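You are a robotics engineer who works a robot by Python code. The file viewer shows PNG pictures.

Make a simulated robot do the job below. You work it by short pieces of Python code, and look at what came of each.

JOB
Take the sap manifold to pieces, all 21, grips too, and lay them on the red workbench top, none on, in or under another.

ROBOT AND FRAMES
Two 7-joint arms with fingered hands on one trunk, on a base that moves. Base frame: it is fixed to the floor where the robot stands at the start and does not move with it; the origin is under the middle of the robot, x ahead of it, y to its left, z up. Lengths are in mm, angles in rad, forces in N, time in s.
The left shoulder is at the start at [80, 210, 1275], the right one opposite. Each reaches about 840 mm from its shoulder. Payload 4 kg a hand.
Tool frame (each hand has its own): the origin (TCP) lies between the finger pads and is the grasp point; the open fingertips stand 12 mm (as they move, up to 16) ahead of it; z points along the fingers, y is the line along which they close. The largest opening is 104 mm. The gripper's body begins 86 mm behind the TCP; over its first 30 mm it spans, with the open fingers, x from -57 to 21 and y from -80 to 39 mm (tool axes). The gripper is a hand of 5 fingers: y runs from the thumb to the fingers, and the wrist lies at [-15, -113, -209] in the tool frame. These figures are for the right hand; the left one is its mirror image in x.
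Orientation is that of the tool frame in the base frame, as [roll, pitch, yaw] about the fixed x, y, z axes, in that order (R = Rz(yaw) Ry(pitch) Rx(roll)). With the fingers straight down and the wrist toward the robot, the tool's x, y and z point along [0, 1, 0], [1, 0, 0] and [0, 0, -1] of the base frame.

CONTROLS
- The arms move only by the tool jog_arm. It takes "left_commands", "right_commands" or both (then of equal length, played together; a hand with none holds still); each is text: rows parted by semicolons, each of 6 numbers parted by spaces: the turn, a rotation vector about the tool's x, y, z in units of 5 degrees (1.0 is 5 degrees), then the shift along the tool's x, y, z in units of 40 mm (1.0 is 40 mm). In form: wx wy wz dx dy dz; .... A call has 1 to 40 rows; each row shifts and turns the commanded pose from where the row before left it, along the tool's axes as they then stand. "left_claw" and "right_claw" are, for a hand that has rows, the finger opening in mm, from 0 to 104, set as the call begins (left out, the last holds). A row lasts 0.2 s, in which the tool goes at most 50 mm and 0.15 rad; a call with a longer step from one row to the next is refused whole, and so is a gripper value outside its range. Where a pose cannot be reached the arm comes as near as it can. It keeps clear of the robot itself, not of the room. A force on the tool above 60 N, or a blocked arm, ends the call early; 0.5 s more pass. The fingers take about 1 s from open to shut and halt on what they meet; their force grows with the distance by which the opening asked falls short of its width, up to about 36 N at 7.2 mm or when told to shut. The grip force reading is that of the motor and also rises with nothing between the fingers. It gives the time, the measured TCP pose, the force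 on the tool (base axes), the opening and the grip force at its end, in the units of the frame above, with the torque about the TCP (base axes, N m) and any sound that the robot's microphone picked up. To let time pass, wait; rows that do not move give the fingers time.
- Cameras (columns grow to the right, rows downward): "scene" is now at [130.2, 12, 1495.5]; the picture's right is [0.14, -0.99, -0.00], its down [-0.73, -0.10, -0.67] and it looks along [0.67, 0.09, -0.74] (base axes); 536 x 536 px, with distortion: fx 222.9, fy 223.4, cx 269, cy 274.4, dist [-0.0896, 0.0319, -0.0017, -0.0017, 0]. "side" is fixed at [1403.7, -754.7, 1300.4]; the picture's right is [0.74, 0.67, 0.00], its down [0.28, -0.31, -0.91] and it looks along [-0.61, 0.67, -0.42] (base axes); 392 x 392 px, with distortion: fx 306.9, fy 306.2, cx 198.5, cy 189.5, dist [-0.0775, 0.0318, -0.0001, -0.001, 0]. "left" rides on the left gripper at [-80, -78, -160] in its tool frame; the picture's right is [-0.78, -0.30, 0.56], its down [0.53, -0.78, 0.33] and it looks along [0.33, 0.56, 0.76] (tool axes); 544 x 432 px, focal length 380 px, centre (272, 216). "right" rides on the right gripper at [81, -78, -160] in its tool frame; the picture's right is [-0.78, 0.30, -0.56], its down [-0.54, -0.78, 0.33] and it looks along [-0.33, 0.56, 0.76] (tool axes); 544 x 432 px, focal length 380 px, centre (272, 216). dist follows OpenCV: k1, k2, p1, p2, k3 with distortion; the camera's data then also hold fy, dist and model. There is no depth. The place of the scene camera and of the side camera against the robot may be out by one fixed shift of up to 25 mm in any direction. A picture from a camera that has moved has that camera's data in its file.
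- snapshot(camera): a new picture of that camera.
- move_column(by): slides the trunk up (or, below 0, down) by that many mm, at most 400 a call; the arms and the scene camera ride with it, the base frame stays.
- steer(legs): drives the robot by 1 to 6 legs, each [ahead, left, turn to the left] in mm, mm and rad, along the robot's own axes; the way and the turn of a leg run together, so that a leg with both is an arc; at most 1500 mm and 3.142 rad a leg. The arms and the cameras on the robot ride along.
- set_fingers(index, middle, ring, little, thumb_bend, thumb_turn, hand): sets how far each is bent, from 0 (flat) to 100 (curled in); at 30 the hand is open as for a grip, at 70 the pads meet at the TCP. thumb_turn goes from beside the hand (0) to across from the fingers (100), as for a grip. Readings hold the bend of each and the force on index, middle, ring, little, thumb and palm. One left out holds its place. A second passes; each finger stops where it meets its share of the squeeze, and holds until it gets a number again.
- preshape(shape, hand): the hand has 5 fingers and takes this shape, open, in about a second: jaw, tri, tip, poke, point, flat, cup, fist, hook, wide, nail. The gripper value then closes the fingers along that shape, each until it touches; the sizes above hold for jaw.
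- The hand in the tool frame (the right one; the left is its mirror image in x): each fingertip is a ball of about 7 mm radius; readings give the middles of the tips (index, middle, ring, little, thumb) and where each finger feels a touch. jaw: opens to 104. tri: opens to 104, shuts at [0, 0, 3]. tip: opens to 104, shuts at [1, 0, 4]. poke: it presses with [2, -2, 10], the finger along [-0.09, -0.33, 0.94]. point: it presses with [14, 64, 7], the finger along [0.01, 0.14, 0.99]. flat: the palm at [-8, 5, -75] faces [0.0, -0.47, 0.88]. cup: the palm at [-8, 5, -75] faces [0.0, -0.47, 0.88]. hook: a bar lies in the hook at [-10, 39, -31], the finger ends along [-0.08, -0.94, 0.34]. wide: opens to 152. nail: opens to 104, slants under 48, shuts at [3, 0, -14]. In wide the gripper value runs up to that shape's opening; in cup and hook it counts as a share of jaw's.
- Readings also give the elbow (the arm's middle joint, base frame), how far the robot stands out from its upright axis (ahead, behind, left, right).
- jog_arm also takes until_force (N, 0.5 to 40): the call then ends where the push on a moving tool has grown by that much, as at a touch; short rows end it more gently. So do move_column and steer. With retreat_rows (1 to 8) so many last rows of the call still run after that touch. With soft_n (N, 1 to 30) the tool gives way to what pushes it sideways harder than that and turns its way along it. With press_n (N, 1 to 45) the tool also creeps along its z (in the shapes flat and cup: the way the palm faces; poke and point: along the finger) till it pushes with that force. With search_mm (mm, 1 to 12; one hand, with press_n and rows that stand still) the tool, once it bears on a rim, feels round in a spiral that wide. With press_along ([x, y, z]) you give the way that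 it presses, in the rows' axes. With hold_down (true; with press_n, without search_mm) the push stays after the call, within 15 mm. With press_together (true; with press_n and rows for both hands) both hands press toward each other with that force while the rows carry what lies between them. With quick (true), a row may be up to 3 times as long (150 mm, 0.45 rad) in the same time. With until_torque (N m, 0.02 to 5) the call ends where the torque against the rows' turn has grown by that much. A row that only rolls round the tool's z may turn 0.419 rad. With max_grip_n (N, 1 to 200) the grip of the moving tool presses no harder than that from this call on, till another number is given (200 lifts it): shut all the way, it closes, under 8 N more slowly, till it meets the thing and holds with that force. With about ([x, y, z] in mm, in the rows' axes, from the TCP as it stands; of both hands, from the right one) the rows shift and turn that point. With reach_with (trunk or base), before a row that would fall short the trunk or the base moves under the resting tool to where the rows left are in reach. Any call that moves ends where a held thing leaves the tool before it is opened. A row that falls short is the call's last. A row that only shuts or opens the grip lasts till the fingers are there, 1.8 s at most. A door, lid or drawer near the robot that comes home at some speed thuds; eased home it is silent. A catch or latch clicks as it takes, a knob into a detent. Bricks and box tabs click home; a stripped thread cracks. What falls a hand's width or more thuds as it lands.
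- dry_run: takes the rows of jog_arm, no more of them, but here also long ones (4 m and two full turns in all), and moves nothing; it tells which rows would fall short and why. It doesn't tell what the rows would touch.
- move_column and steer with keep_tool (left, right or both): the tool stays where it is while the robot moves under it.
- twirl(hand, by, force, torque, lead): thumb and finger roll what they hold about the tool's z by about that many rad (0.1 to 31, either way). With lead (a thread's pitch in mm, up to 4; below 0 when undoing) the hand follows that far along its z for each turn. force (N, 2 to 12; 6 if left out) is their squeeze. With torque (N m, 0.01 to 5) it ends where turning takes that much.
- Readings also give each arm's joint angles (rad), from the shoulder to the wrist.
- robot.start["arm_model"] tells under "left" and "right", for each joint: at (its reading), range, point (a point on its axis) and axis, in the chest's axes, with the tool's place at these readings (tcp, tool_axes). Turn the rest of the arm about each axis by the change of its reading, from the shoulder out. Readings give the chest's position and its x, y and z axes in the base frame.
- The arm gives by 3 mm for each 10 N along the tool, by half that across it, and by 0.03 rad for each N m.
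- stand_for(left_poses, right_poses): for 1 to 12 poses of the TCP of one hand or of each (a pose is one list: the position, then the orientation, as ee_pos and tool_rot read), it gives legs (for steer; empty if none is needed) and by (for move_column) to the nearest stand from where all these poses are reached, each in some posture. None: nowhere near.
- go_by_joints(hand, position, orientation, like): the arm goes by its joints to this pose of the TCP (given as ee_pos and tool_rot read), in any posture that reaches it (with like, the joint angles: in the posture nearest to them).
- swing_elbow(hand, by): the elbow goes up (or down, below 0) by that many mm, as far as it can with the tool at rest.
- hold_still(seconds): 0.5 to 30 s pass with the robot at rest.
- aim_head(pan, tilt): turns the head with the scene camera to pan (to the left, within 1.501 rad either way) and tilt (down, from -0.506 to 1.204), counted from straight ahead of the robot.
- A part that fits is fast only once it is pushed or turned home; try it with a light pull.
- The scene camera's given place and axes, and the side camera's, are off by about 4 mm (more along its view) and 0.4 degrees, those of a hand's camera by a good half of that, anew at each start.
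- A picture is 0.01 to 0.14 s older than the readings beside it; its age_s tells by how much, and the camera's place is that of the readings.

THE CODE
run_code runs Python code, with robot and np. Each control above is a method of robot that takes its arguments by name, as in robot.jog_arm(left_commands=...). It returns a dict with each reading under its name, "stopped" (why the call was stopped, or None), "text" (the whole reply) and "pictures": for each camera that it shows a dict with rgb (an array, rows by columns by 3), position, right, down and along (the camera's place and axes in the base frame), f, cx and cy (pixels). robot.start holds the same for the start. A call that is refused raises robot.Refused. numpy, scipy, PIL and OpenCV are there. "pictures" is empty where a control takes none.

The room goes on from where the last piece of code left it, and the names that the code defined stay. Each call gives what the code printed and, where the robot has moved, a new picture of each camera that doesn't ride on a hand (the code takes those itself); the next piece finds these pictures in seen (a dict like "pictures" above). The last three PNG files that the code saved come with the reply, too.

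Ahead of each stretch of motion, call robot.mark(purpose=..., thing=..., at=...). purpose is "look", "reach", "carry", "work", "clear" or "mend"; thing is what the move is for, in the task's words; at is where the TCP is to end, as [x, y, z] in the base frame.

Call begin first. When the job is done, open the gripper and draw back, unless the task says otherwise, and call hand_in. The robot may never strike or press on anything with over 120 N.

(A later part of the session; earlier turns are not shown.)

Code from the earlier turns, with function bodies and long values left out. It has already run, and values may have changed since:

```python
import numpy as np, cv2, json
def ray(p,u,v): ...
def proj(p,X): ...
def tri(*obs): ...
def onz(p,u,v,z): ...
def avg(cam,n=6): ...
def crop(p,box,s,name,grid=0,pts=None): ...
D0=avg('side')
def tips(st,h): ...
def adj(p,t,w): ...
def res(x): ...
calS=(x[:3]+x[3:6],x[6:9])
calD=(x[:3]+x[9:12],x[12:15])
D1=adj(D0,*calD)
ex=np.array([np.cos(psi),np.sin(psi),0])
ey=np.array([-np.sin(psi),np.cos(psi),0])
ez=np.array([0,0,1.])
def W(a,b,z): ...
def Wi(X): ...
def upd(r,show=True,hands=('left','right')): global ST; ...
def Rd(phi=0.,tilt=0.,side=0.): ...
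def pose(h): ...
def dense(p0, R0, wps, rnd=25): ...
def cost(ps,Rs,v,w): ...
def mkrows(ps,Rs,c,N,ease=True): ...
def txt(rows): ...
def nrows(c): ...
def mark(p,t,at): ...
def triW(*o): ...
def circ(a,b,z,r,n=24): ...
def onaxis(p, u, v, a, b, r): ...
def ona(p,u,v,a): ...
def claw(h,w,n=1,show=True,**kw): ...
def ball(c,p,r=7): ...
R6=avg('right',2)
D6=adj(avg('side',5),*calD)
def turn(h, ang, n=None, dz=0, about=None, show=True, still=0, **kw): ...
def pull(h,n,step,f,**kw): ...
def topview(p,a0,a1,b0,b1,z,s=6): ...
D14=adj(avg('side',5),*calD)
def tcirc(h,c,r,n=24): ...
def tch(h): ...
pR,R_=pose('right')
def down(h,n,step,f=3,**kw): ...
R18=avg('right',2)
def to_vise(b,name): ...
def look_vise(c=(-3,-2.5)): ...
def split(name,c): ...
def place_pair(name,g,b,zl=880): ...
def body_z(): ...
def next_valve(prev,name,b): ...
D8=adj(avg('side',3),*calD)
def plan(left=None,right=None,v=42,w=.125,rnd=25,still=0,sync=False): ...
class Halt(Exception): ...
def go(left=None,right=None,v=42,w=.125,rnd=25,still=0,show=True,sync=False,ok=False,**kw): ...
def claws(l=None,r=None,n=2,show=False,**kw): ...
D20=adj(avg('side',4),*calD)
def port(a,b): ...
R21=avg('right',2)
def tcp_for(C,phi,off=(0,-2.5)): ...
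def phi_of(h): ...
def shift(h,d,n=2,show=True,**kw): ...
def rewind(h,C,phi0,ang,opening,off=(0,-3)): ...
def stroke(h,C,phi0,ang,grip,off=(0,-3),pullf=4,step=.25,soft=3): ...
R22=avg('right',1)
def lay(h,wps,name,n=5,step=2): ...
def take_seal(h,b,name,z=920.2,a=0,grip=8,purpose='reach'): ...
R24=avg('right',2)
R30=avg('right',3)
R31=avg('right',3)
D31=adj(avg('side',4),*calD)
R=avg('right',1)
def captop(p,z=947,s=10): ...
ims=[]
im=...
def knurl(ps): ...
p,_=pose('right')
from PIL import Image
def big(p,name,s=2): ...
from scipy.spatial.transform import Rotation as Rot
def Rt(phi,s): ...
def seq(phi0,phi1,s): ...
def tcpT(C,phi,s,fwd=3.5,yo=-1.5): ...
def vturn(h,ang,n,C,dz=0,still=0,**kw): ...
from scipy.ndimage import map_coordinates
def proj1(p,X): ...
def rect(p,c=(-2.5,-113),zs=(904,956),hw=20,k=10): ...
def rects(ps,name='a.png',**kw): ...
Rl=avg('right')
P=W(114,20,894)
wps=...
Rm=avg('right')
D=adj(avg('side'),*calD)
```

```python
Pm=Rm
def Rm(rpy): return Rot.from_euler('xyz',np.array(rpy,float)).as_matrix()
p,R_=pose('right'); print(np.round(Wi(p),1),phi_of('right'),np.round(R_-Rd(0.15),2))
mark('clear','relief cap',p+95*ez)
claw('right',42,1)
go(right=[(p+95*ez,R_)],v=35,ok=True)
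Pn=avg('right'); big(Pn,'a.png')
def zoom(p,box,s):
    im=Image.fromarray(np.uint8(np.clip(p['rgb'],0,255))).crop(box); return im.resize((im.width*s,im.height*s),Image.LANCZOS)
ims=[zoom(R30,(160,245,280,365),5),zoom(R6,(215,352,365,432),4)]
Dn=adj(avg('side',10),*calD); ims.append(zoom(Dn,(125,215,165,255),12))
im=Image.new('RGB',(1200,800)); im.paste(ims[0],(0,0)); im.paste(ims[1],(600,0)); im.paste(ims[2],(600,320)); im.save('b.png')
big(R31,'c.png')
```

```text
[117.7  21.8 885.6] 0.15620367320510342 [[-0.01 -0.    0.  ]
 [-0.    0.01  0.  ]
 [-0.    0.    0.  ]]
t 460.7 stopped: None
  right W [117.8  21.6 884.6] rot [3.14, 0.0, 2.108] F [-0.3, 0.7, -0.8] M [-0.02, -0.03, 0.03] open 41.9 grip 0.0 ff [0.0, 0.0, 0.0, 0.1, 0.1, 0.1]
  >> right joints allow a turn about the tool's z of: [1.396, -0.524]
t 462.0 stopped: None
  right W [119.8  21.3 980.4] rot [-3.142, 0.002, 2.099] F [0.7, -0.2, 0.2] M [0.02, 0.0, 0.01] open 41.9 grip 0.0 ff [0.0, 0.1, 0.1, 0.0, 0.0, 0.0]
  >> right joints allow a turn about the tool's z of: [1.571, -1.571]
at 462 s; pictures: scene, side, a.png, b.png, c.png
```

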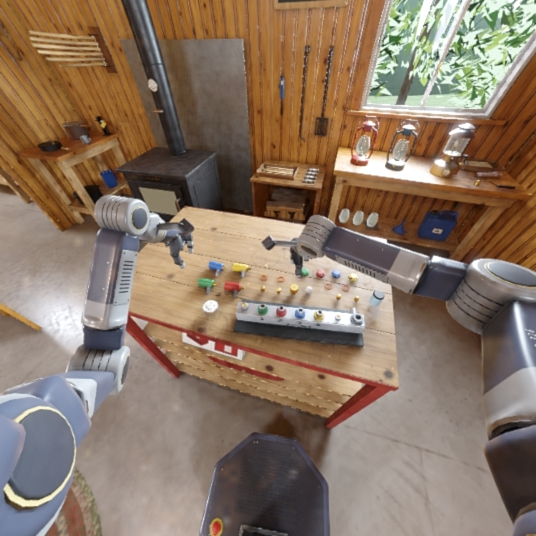

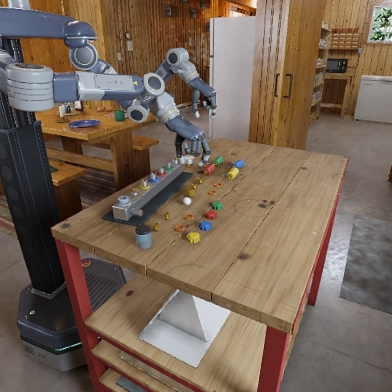

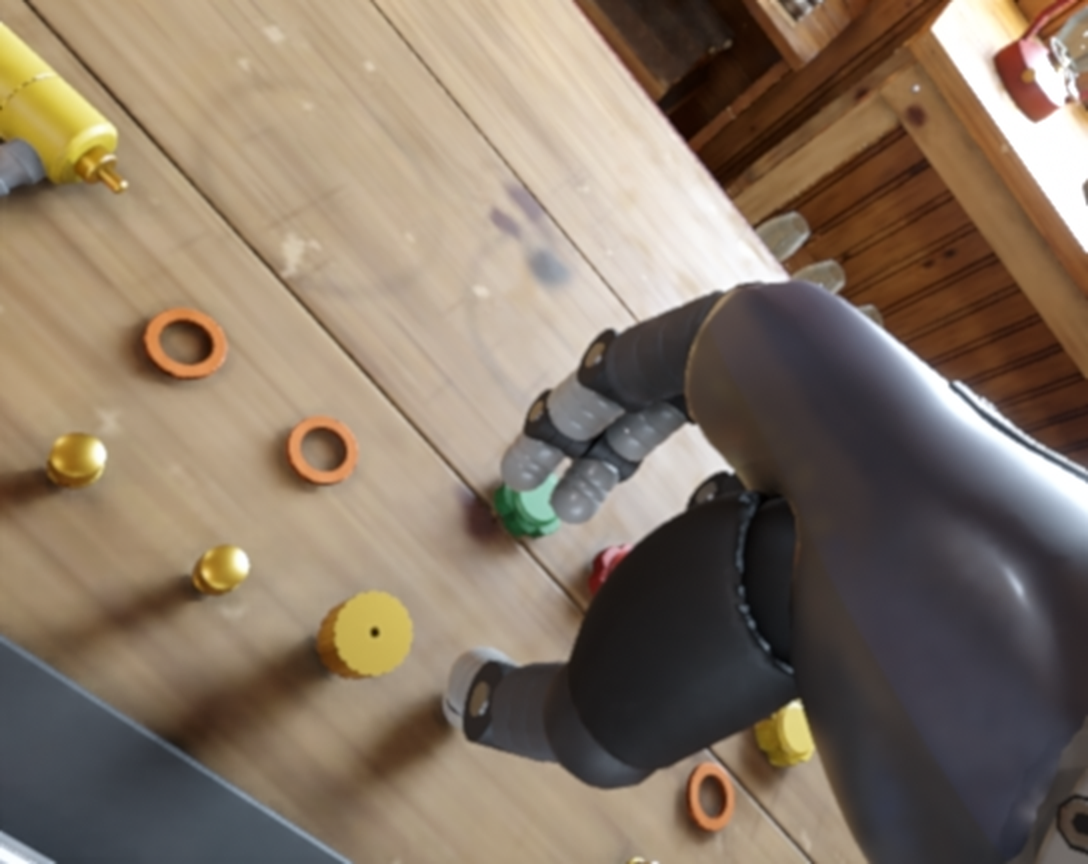

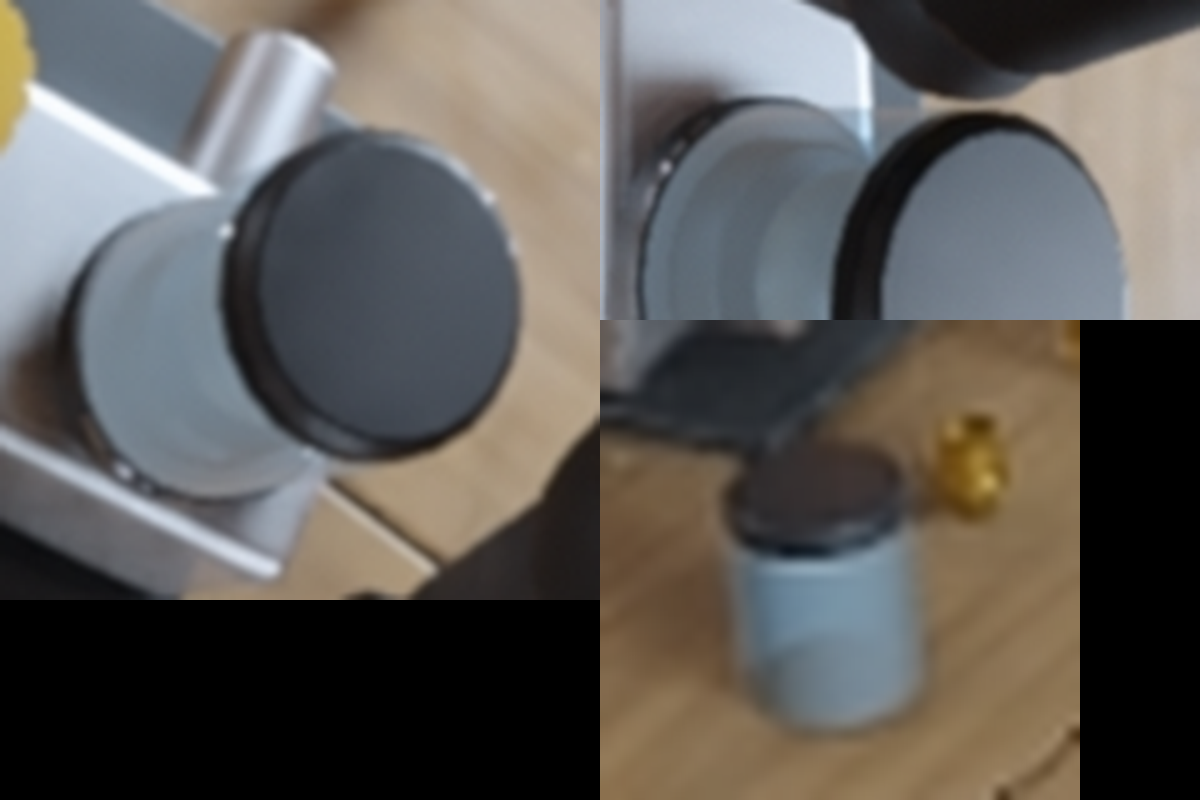

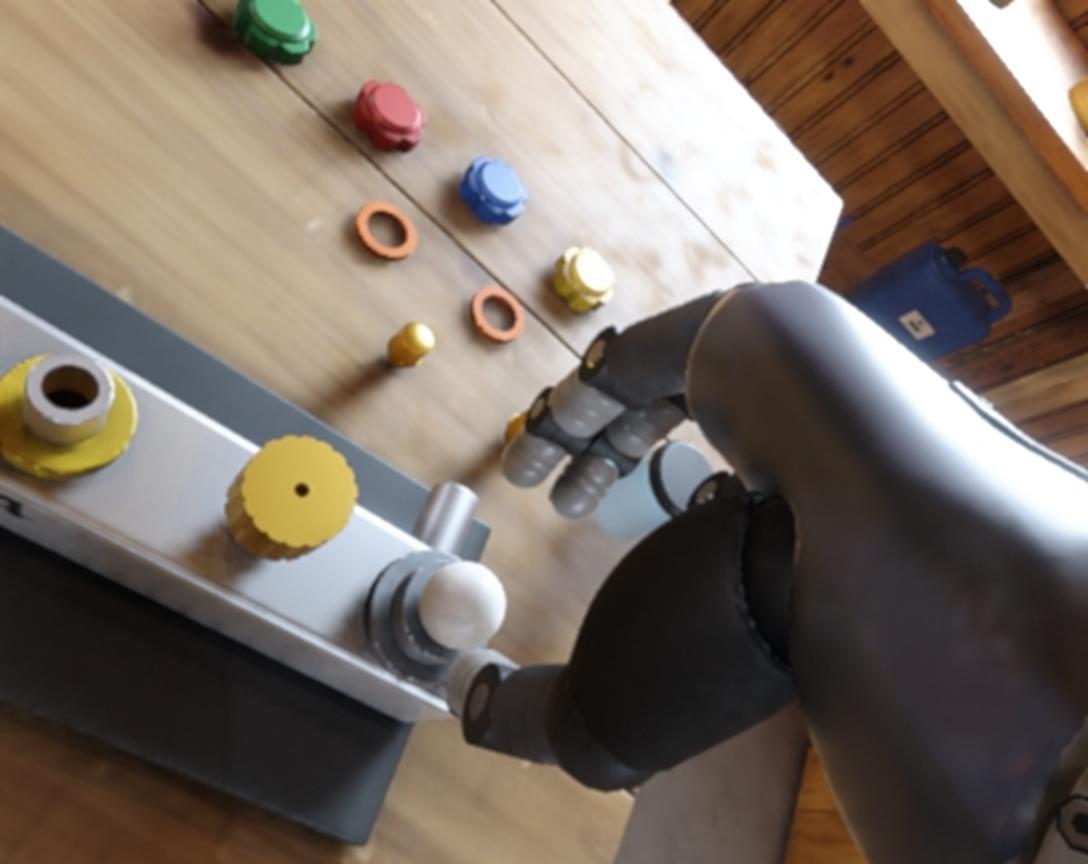

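```python
import cv2
Dn=avg('side',16)
def g(p): return cv2.cvtColor(np.float32(p['rgb']),cv2.COLOR_RGB2GRAY)
def shiftof(A,B,box):
    x0,y0,x1,y1=box; a=g(A); b=g(B)
    a=cv2.GaussianBlur(a,(0,0),0.7); b=cv2.GaussianBlur(b,(0,0),0.7)
    Y,X=np.mgrid[y0:y1,x0:x1]; ta=a[y0:y1,x0:x1].ravel()
    from scipy.optimize import minimize
    def f(d):
        tb=map_coordinates(b,[Y+d[1],X+d[0]],order=3).ravel(); return -np.corrcoef(ta,tb)[0,1]
    r=minimize(f,[0.05,0.05],method='Nelder-Mead'); return np.round(r.x,2),round(-r.fun,3)
for nm,box in dict(plate_near_left=(98,212,112,223),plate_near_right=(130,219,143,228),block_end=(111,208,130,222),plate_far=(184,168,198,178),bench_corner=(48,220,75,240),bench_knot=(255,195,280,212)).items():
    print(nm,[shiftof(A,Dn,box) for A in (D1,D14,D20,D31)])
im=Image.new('RGB',(1200,600)); im.paste(zoom(D1,(90,135,210,255),5),(0,0)); im.paste(zoom(Dn,(90,135,210,255),5),(600,0)); im.save('a.png')
```

```text
plate_near_left [(array([0.67, 0.35]), np.float64(0.964)), (array([0.36, 0.28]), np.float64(0.98)), (array([0.22, 0.25]), np.float64(0.989)), (array([0.01, 0.21]), np.float64(0.995))]
plate_near_right [(array([ 0.41, -1.75]), np.float64(0.828)), (array([ 0.41, -1.73]), np.float64(0.803)), (array([ 0.44, -1.78]), np.float64(0.827)), (array([ 0.05, -0.09]), np.float64(0.997))]
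block_end [(array([ 0.22, -0.05]), np.float64(0.988)), (array([ 0.11, -0.09]), np.float64(0.986)), (array([ 0.11, -0.05]), np.float64(0.989)), (array([-0.02,  0.  ]), np.float64(0.999))]
plate_far [(array([-1.16,  0.02]), np.float64(0.959)), (array([-1.54, -0.25]), np.float64(0.943)), (array([-0.43, -0.1 ]), np.float64(0.986)), (array([-0.05,  0.02]), np.float64(0.997))]
bench_corner [(array([-0.3 , -0.14]), np.float64(0.74)), (array([-0.01,  0.04]), np.float64(0.999)), (array([-0.  ,  0.01]), np.float64(1.0)), (array([-0.01,  0.01]), np.float64(1.0))]
bench_knot [(array([-0.04,  0.03]), np.float64(0.994)), (array([-0.  ,  0.01]), np.float64(0.982)), (array([0.  , 0.01]), np.float64(0.992)), (array([ 0.03, -0.05]), np.float64(0.992))]
at 462 s; pictures: a.png
```

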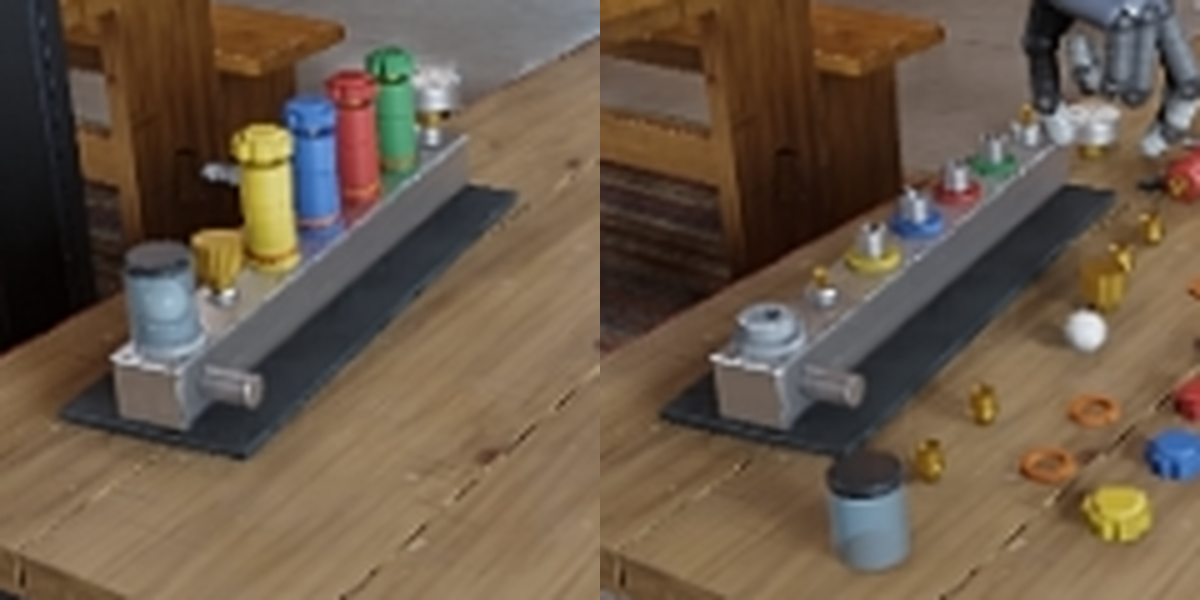

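```python
box=(165,148,205,188)
ims=[zoom(p,box,10) for p in (D1,D14,D31)]
im=Image.new('RGB',(1200,800))
for i,x in enumerate(ims): im.paste(x,(400*i,0))
box2=(95,195,135,235)
for i,p in enumerate((D1,D14,D31)): im.paste(zoom(p,box2,10),(400*i,400))
from PIL import ImageDraw
d=ImageDraw.Draw(im)
for i in range(3):
    for x in (185,285): d.line([(400*i+x,0),(400*i+x,400)],fill=(255,0,255))
    d.line([(400*i+68,400),(400*i+68,800)],fill=(255,0,255))
im.save('a.png')
for nm,bx in dict(edge_far=(178,176,192,188),edge_mid=(160,192,175,205),edge_near=(142,210,152,220),block_far=(178,160,187,172)).items():
    print(nm,[shiftof(A,D31,bx) for A in (D0,D1,D6,D8,D14,D20)])
```

```text
edge_far [(array([ 0.13, -0.75]), np.float64(0.984)), (array([ 0.13, -0.75]), np.float64(0.984)), (array([ 0.06, -0.63]), np.float64(0.985)), (array([-0.05, -0.55]), np.float64(0.988)), (array([-0.66, -0.54]), np.float64(0.962)), (array([-0.05, -0.61]), np.float64(0.984))]
edge_mid [(array([-0.18,  0.06]), np.float64(0.998)), (array([-0.18,  0.06]), np.float64(0.998)), (array([-0.09,  0.04]), np.float64(0.999)), (array([-0.39,  0.19]), np.float64(0.997)), (array([-0.36, -0.2 ]), np.float64(0.99)), (array([-0.3 ,  0.11]), np.float64(0.998))]
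edge_near [(array([ 0.23, -0.04]), np.float64(0.993)), (array([ 0.23, -0.04]), np.float64(0.993)), (array([ 0.21, -0.04]), np.float64(0.991)), (array([ 0.32, -0.15]), np.float64(0.987)), (array([ 0.16, -0.02]), np.float64(0.983)), (array([ 0.29, -0.15]), np.float64(0.989))]
block_far [(array([-0.42,  0.35]), np.float64(0.523)), (array([-0.42,  0.35]), np.float64(0.523)), (array([-0.49,  0.44]), np.float64(0.434)), (array([-0.68,  0.39]), np.float64(0.513)), (array([2.92, 0.92]), np.float64(0.445)), (array([-0.27,  0.34]), np.float64(0.405))]
at 462 s; pictures: a.png
```

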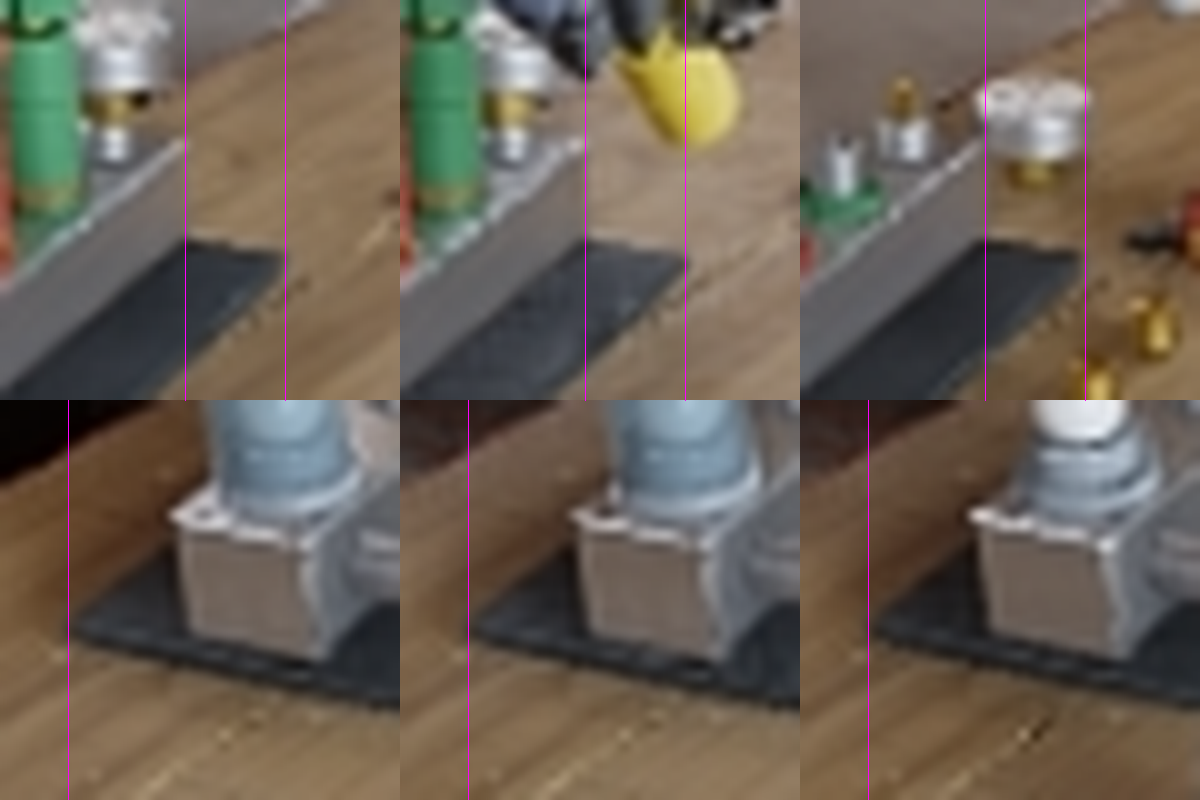

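```python
def top(p,ar,br,z,k=4):
    A,B=np.meshgrid(np.arange(ar[1],ar[0],-1/k),np.arange(br[1],br[0],-1/k),indexing='ij')
    X=W(0,0,z)[None]+A.reshape(-1,1)*ex+B.reshape(-1,1)*ey
    uv=proj1(p,X)
    im=np.stack([map_coordinates(p['rgb'][...,i].astype(float),[uv[:,1],uv[:,0]],order=3).reshape(A.shape) for i in range(3)],-1)
    return np.clip(im,0,255).astype(np.uint8)
rows=[]
l=[top(p,(30,130),(50,200),865,3) for p in (R,Pm,Pn)]
rows.append(np.concatenate(l,1))
l=[top(p,(30,130),(50,200),865,3) for p in (R18,R22,R24)]
rows.append(np.concatenate(l,1))
l=[top(p,(30,130),(-230,-80),865,3) for p in (R21,R31,Rl)]
rows.append(np.concatenate(l,1))
Image.fromarray(np.concatenate(rows,0)).save('a.png')
```

```text
at 462 s; pictures: a.png
```

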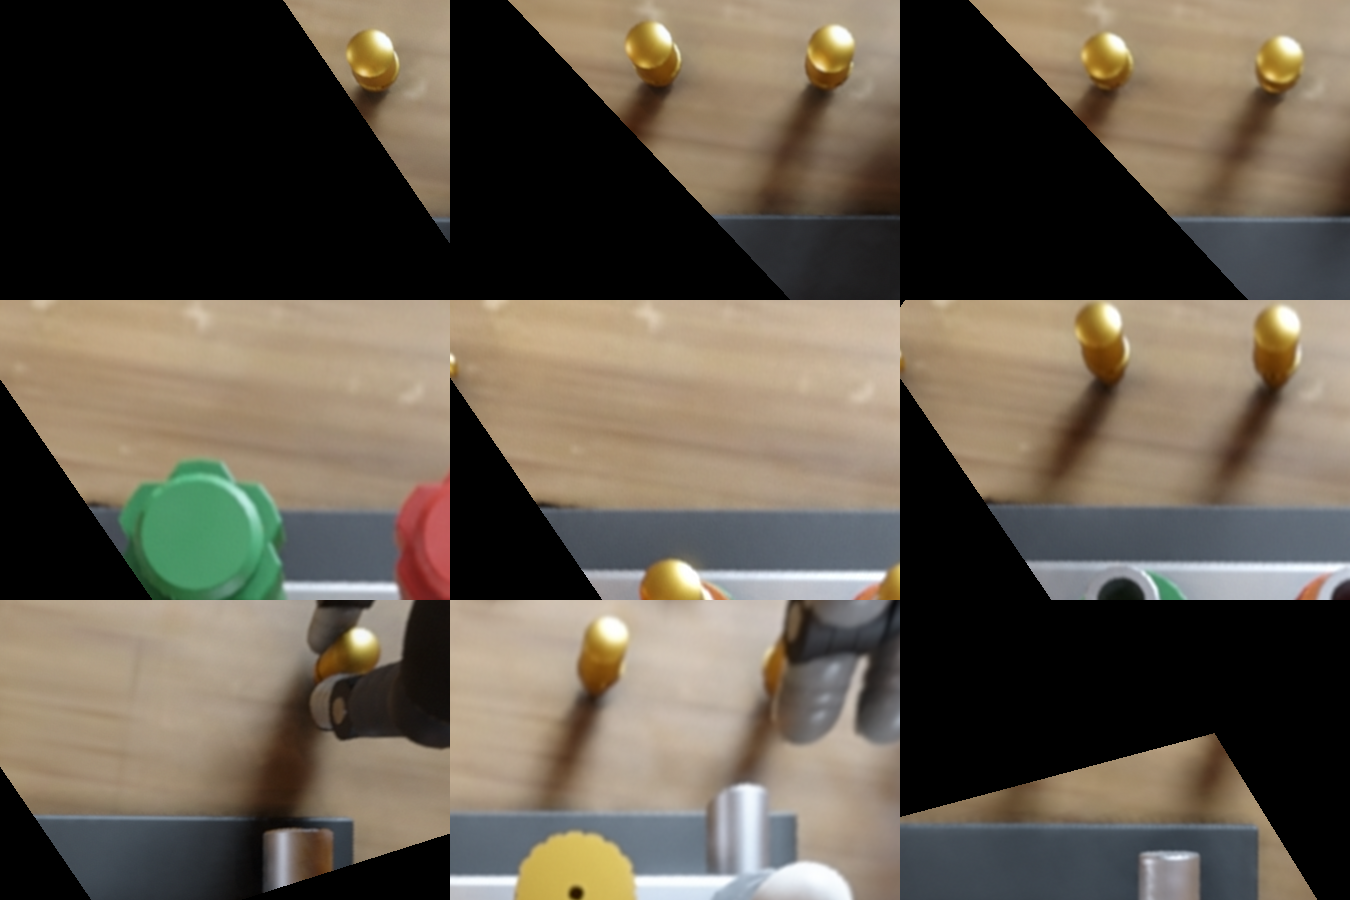

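```python
from scipy.ndimage import gaussian_filter
def samp(p,A,B,z):
    X=W(0,0,z)[None]+A.reshape(-1,1)*ex+B.reshape(-1,1)*ey
    uv=proj1(p,X); ok=((uv[:,0]>2)&(uv[:,0]<541)&(uv[:,1]>2)&(uv[:,1]<429)).reshape(A.shape)
    im=np.stack([map_coordinates(p['rgb'][...,i].astype(float),[uv[:,1],uv[:,0]],order=1).reshape(A.shape) for i in range(3)],-1)
    return im,ok
def ransac(b,a,tol=0.35):
    rng=np.random.default_rng(0); best=None
    if len(b)<20: return None
    for _ in range(400):
        i,j=rng.choice(len(b),2,replace=False)
        if abs(b[i]-b[j])<20: continue
        m=(a[i]-a[j])/(b[i]-b[j]); inl=np.abs(a-a[i]-m*(b-b[i]))<tol
        if best is None or inl.sum()>best.sum(): best=inl
    c=np.polyfit(b[best],a[best],1); return c,best.sum(),(b[best].min(),b[best].max())
bs=np.arange(-192,193,1.)
for nm in 'R3 R17 R18 R20 R21 R22 R23 R24 R30 R31 Pm Pn'.split():
    p=globals()[nm]
    aa=np.arange(50,68,0.1); A,B=np.meshgrid(aa,bs,indexing='ij'); im,ok=samp(p,A,B,867)
    s=gaussian_filter(im[...,0],(4,1),order=(1,0)); k=s.argmax(0); v=ok.all(0)&(im[10,:,2]>=im[10,:,0]-3)&(im[-5,:,0]>im[-5,:,2]+15)
    e=ransac(bs[v],aa[k][v])
    b2=np.arange(-280,280,1.); dd=np.arange(-35,35,0.1); Dd,B=np.meshgrid(dd,b2,indexing='ij'); A=Dd+195+0.15*B
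    im,ok=samp(p,A,B,861.5); s=gaussian_filter(im.mean(-1),(6,1),order=(2,0)); k=s.argmax(0); v=ok.all(0)
    f=ransac(b2[v],A[k,np.arange(len(b2))][v])
    if e and f: print(nm,'edge %.2f deg a0 %.1f'%(np.degrees(np.arctan(e[0][0])),e[0][1]),e[1],e[2],'| seam %.2f a0 %.1f'%(np.degrees(np.arctan(f[0][0])),f[0][1]),f[1],'| diff %.2f'%(np.degrees(np.arctan(f[0][0])-np.arctan(e[0][0]))))
```

```text
R3 edge 0.63 deg a0 59.5 114 (np.float64(-192.0), np.float64(50.0)) | seam 8.69 a0 199.4 276 | diff 8.06
R17 edge 0.65 deg a0 56.7 100 (np.float64(-105.0), np.float64(105.0)) | seam 8.70 a0 196.2 273 | diff 8.05
R18 edge 0.72 deg a0 57.5 86 (np.float64(-32.0), np.float64(107.0)) | seam 8.71 a0 197.1 279 | diff 7.99
R20 edge 0.65 deg a0 57.9 263 (np.float64(-155.0), np.float64(107.0)) | seam 8.73 a0 197.8 211 | diff 8.08
R21 edge 0.47 deg a0 57.6 67 (np.float64(-192.0), np.float64(-98.0)) | seam 8.54 a0 198.4 143 | diff 8.06
R22 edge 0.36 deg a0 58.0 201 (np.float64(-77.0), np.float64(155.0)) | seam 8.59 a0 197.9 180 | diff 8.23
R23 edge 0.46 deg a0 56.5 230 (np.float64(-123.0), np.float64(106.0)) | seam 8.72 a0 196.2 157 | diff 8.25
R24 edge 0.45 deg a0 58.7 189 (np.float64(-75.0), np.float64(152.0)) | seam 8.78 a0 198.6 159 | diff 8.33
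R30 edge 0.43 deg a0 57.9 167 (np.float64(-191.0), np.float64(-5.0)) | seam 8.68 a0 197.7 191 | diff 8.25
R31 edge 0.25 deg a0 57.9 148 (np.float64(-192.0), np.float64(-6.0)) | seam 8.53 a0 197.4 170 | diff 8.28
Pm edge 0.26 deg a0 56.3 84 (np.float64(13.0), np.float64(104.0)) | seam 8.66 a0 197.9 152 | diff 8.41
Pn edge 0.19 deg a0 55.8 103 (np.float64(-1.0), np.float64(101.0)) | seam 8.64 a0 197.1 296 | diff 8.46
at 462 s; pictures: none, as the robot has not moved
```

```python
Pend=W(-40,-170,1090)
mark('clear','sap manifold pieces',Pend)
go(right=[(W(80,-20,1040),Rd(0.15)),(Pend,Rd(0.15))],right_claw=80,ok=True,still=1)
Pz=avg('right'); big(Pz,'a.png')
Df=adj(avg('side',12),*calD); zoom(Df,(90,135,260,265),7).save('b.png')
Sf=adj(avg('scene',12),*calS); zoom(Sf,(180,240,410,365),5).save('c.png')
```

```text
t 464.7 stopped: None
  right W [ -41.2 -169.4 1089.6] rot [-3.137, 0.001, 2.107] F [0.0, -0.4, 0.4] M [0.02, 0.01, 0.0] open 80.3 grip 0.1 ff [0.0, 0.1, 0.1, 0.0, 0.1, 0.0]
  >> right joints allow a turn about the tool's z of: [2.269, -3.491]
at 465 s; pictures: scene, side, a.png, b.png, c.png
```

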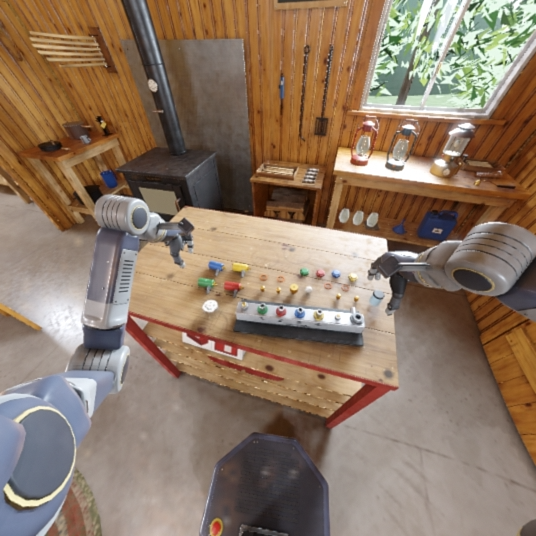

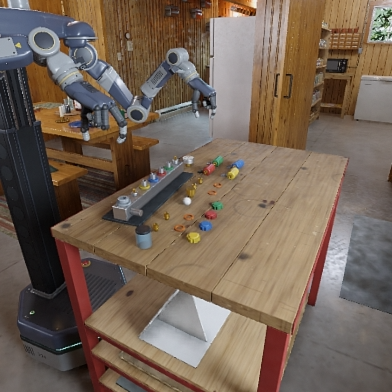

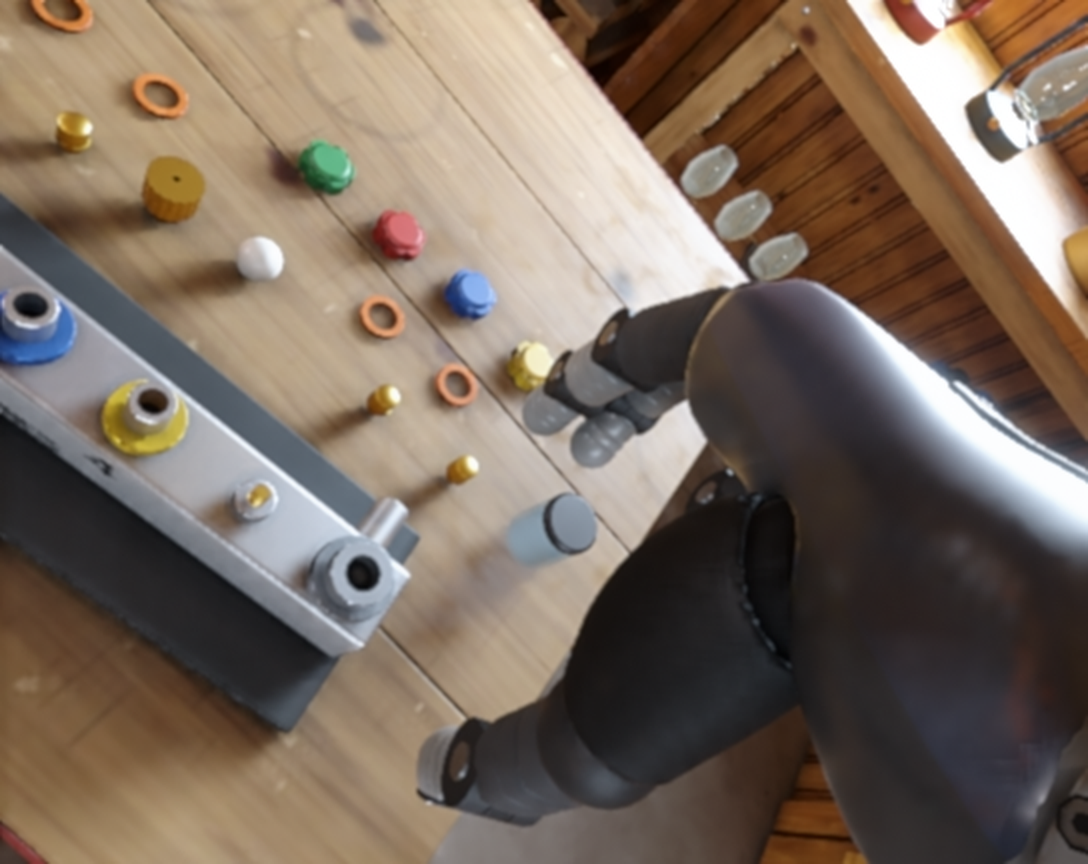

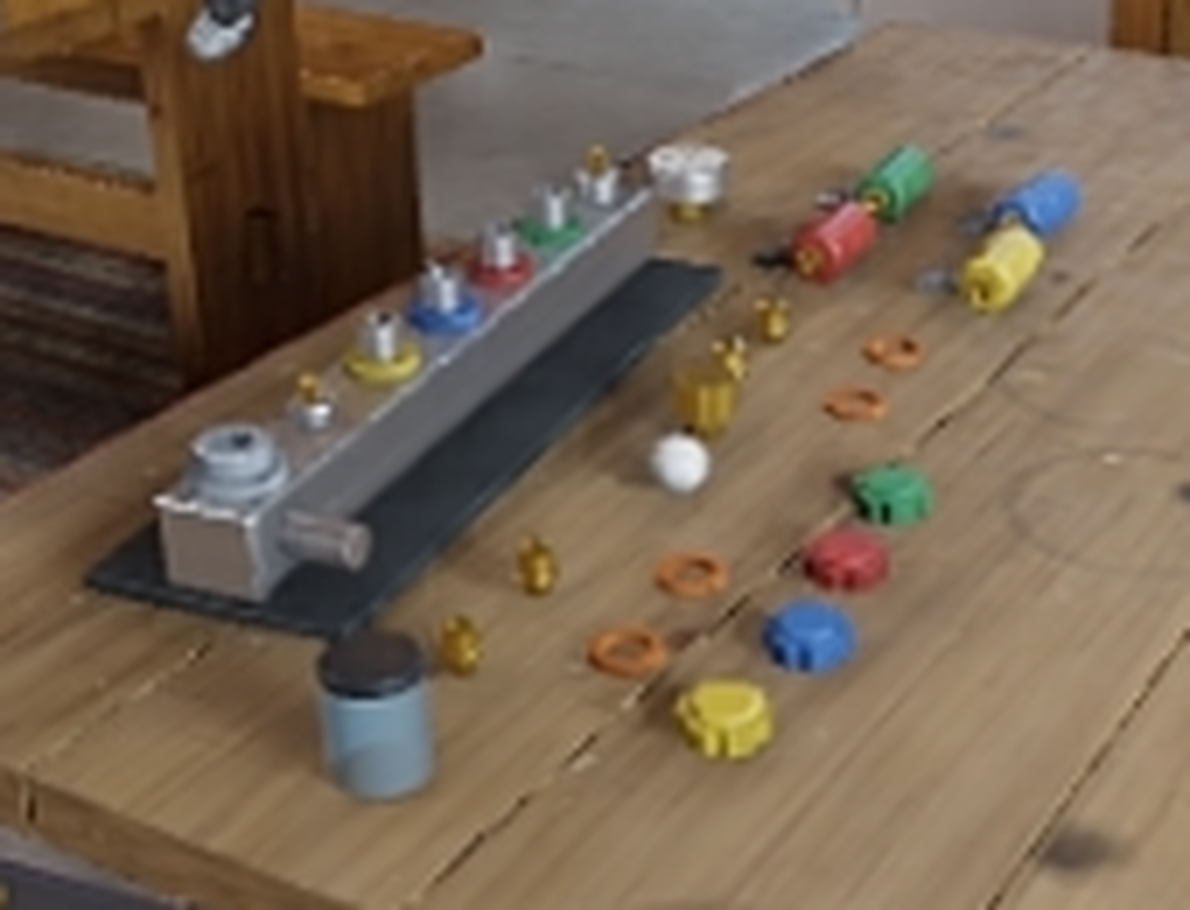

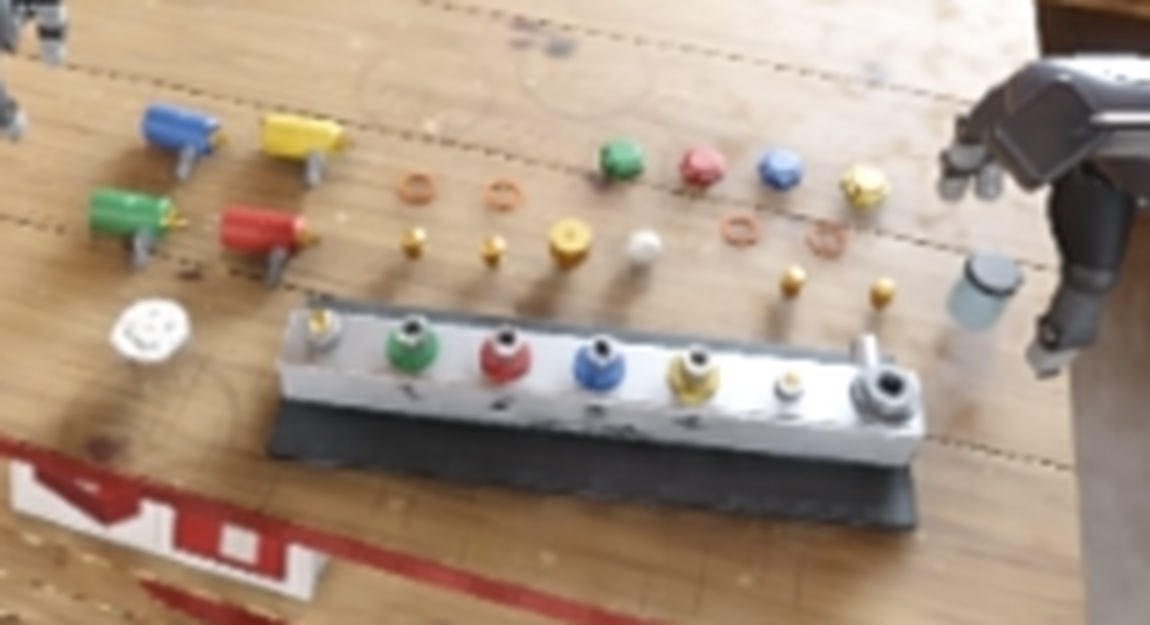

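Request:
hand_in()

```text
Handed in.
```

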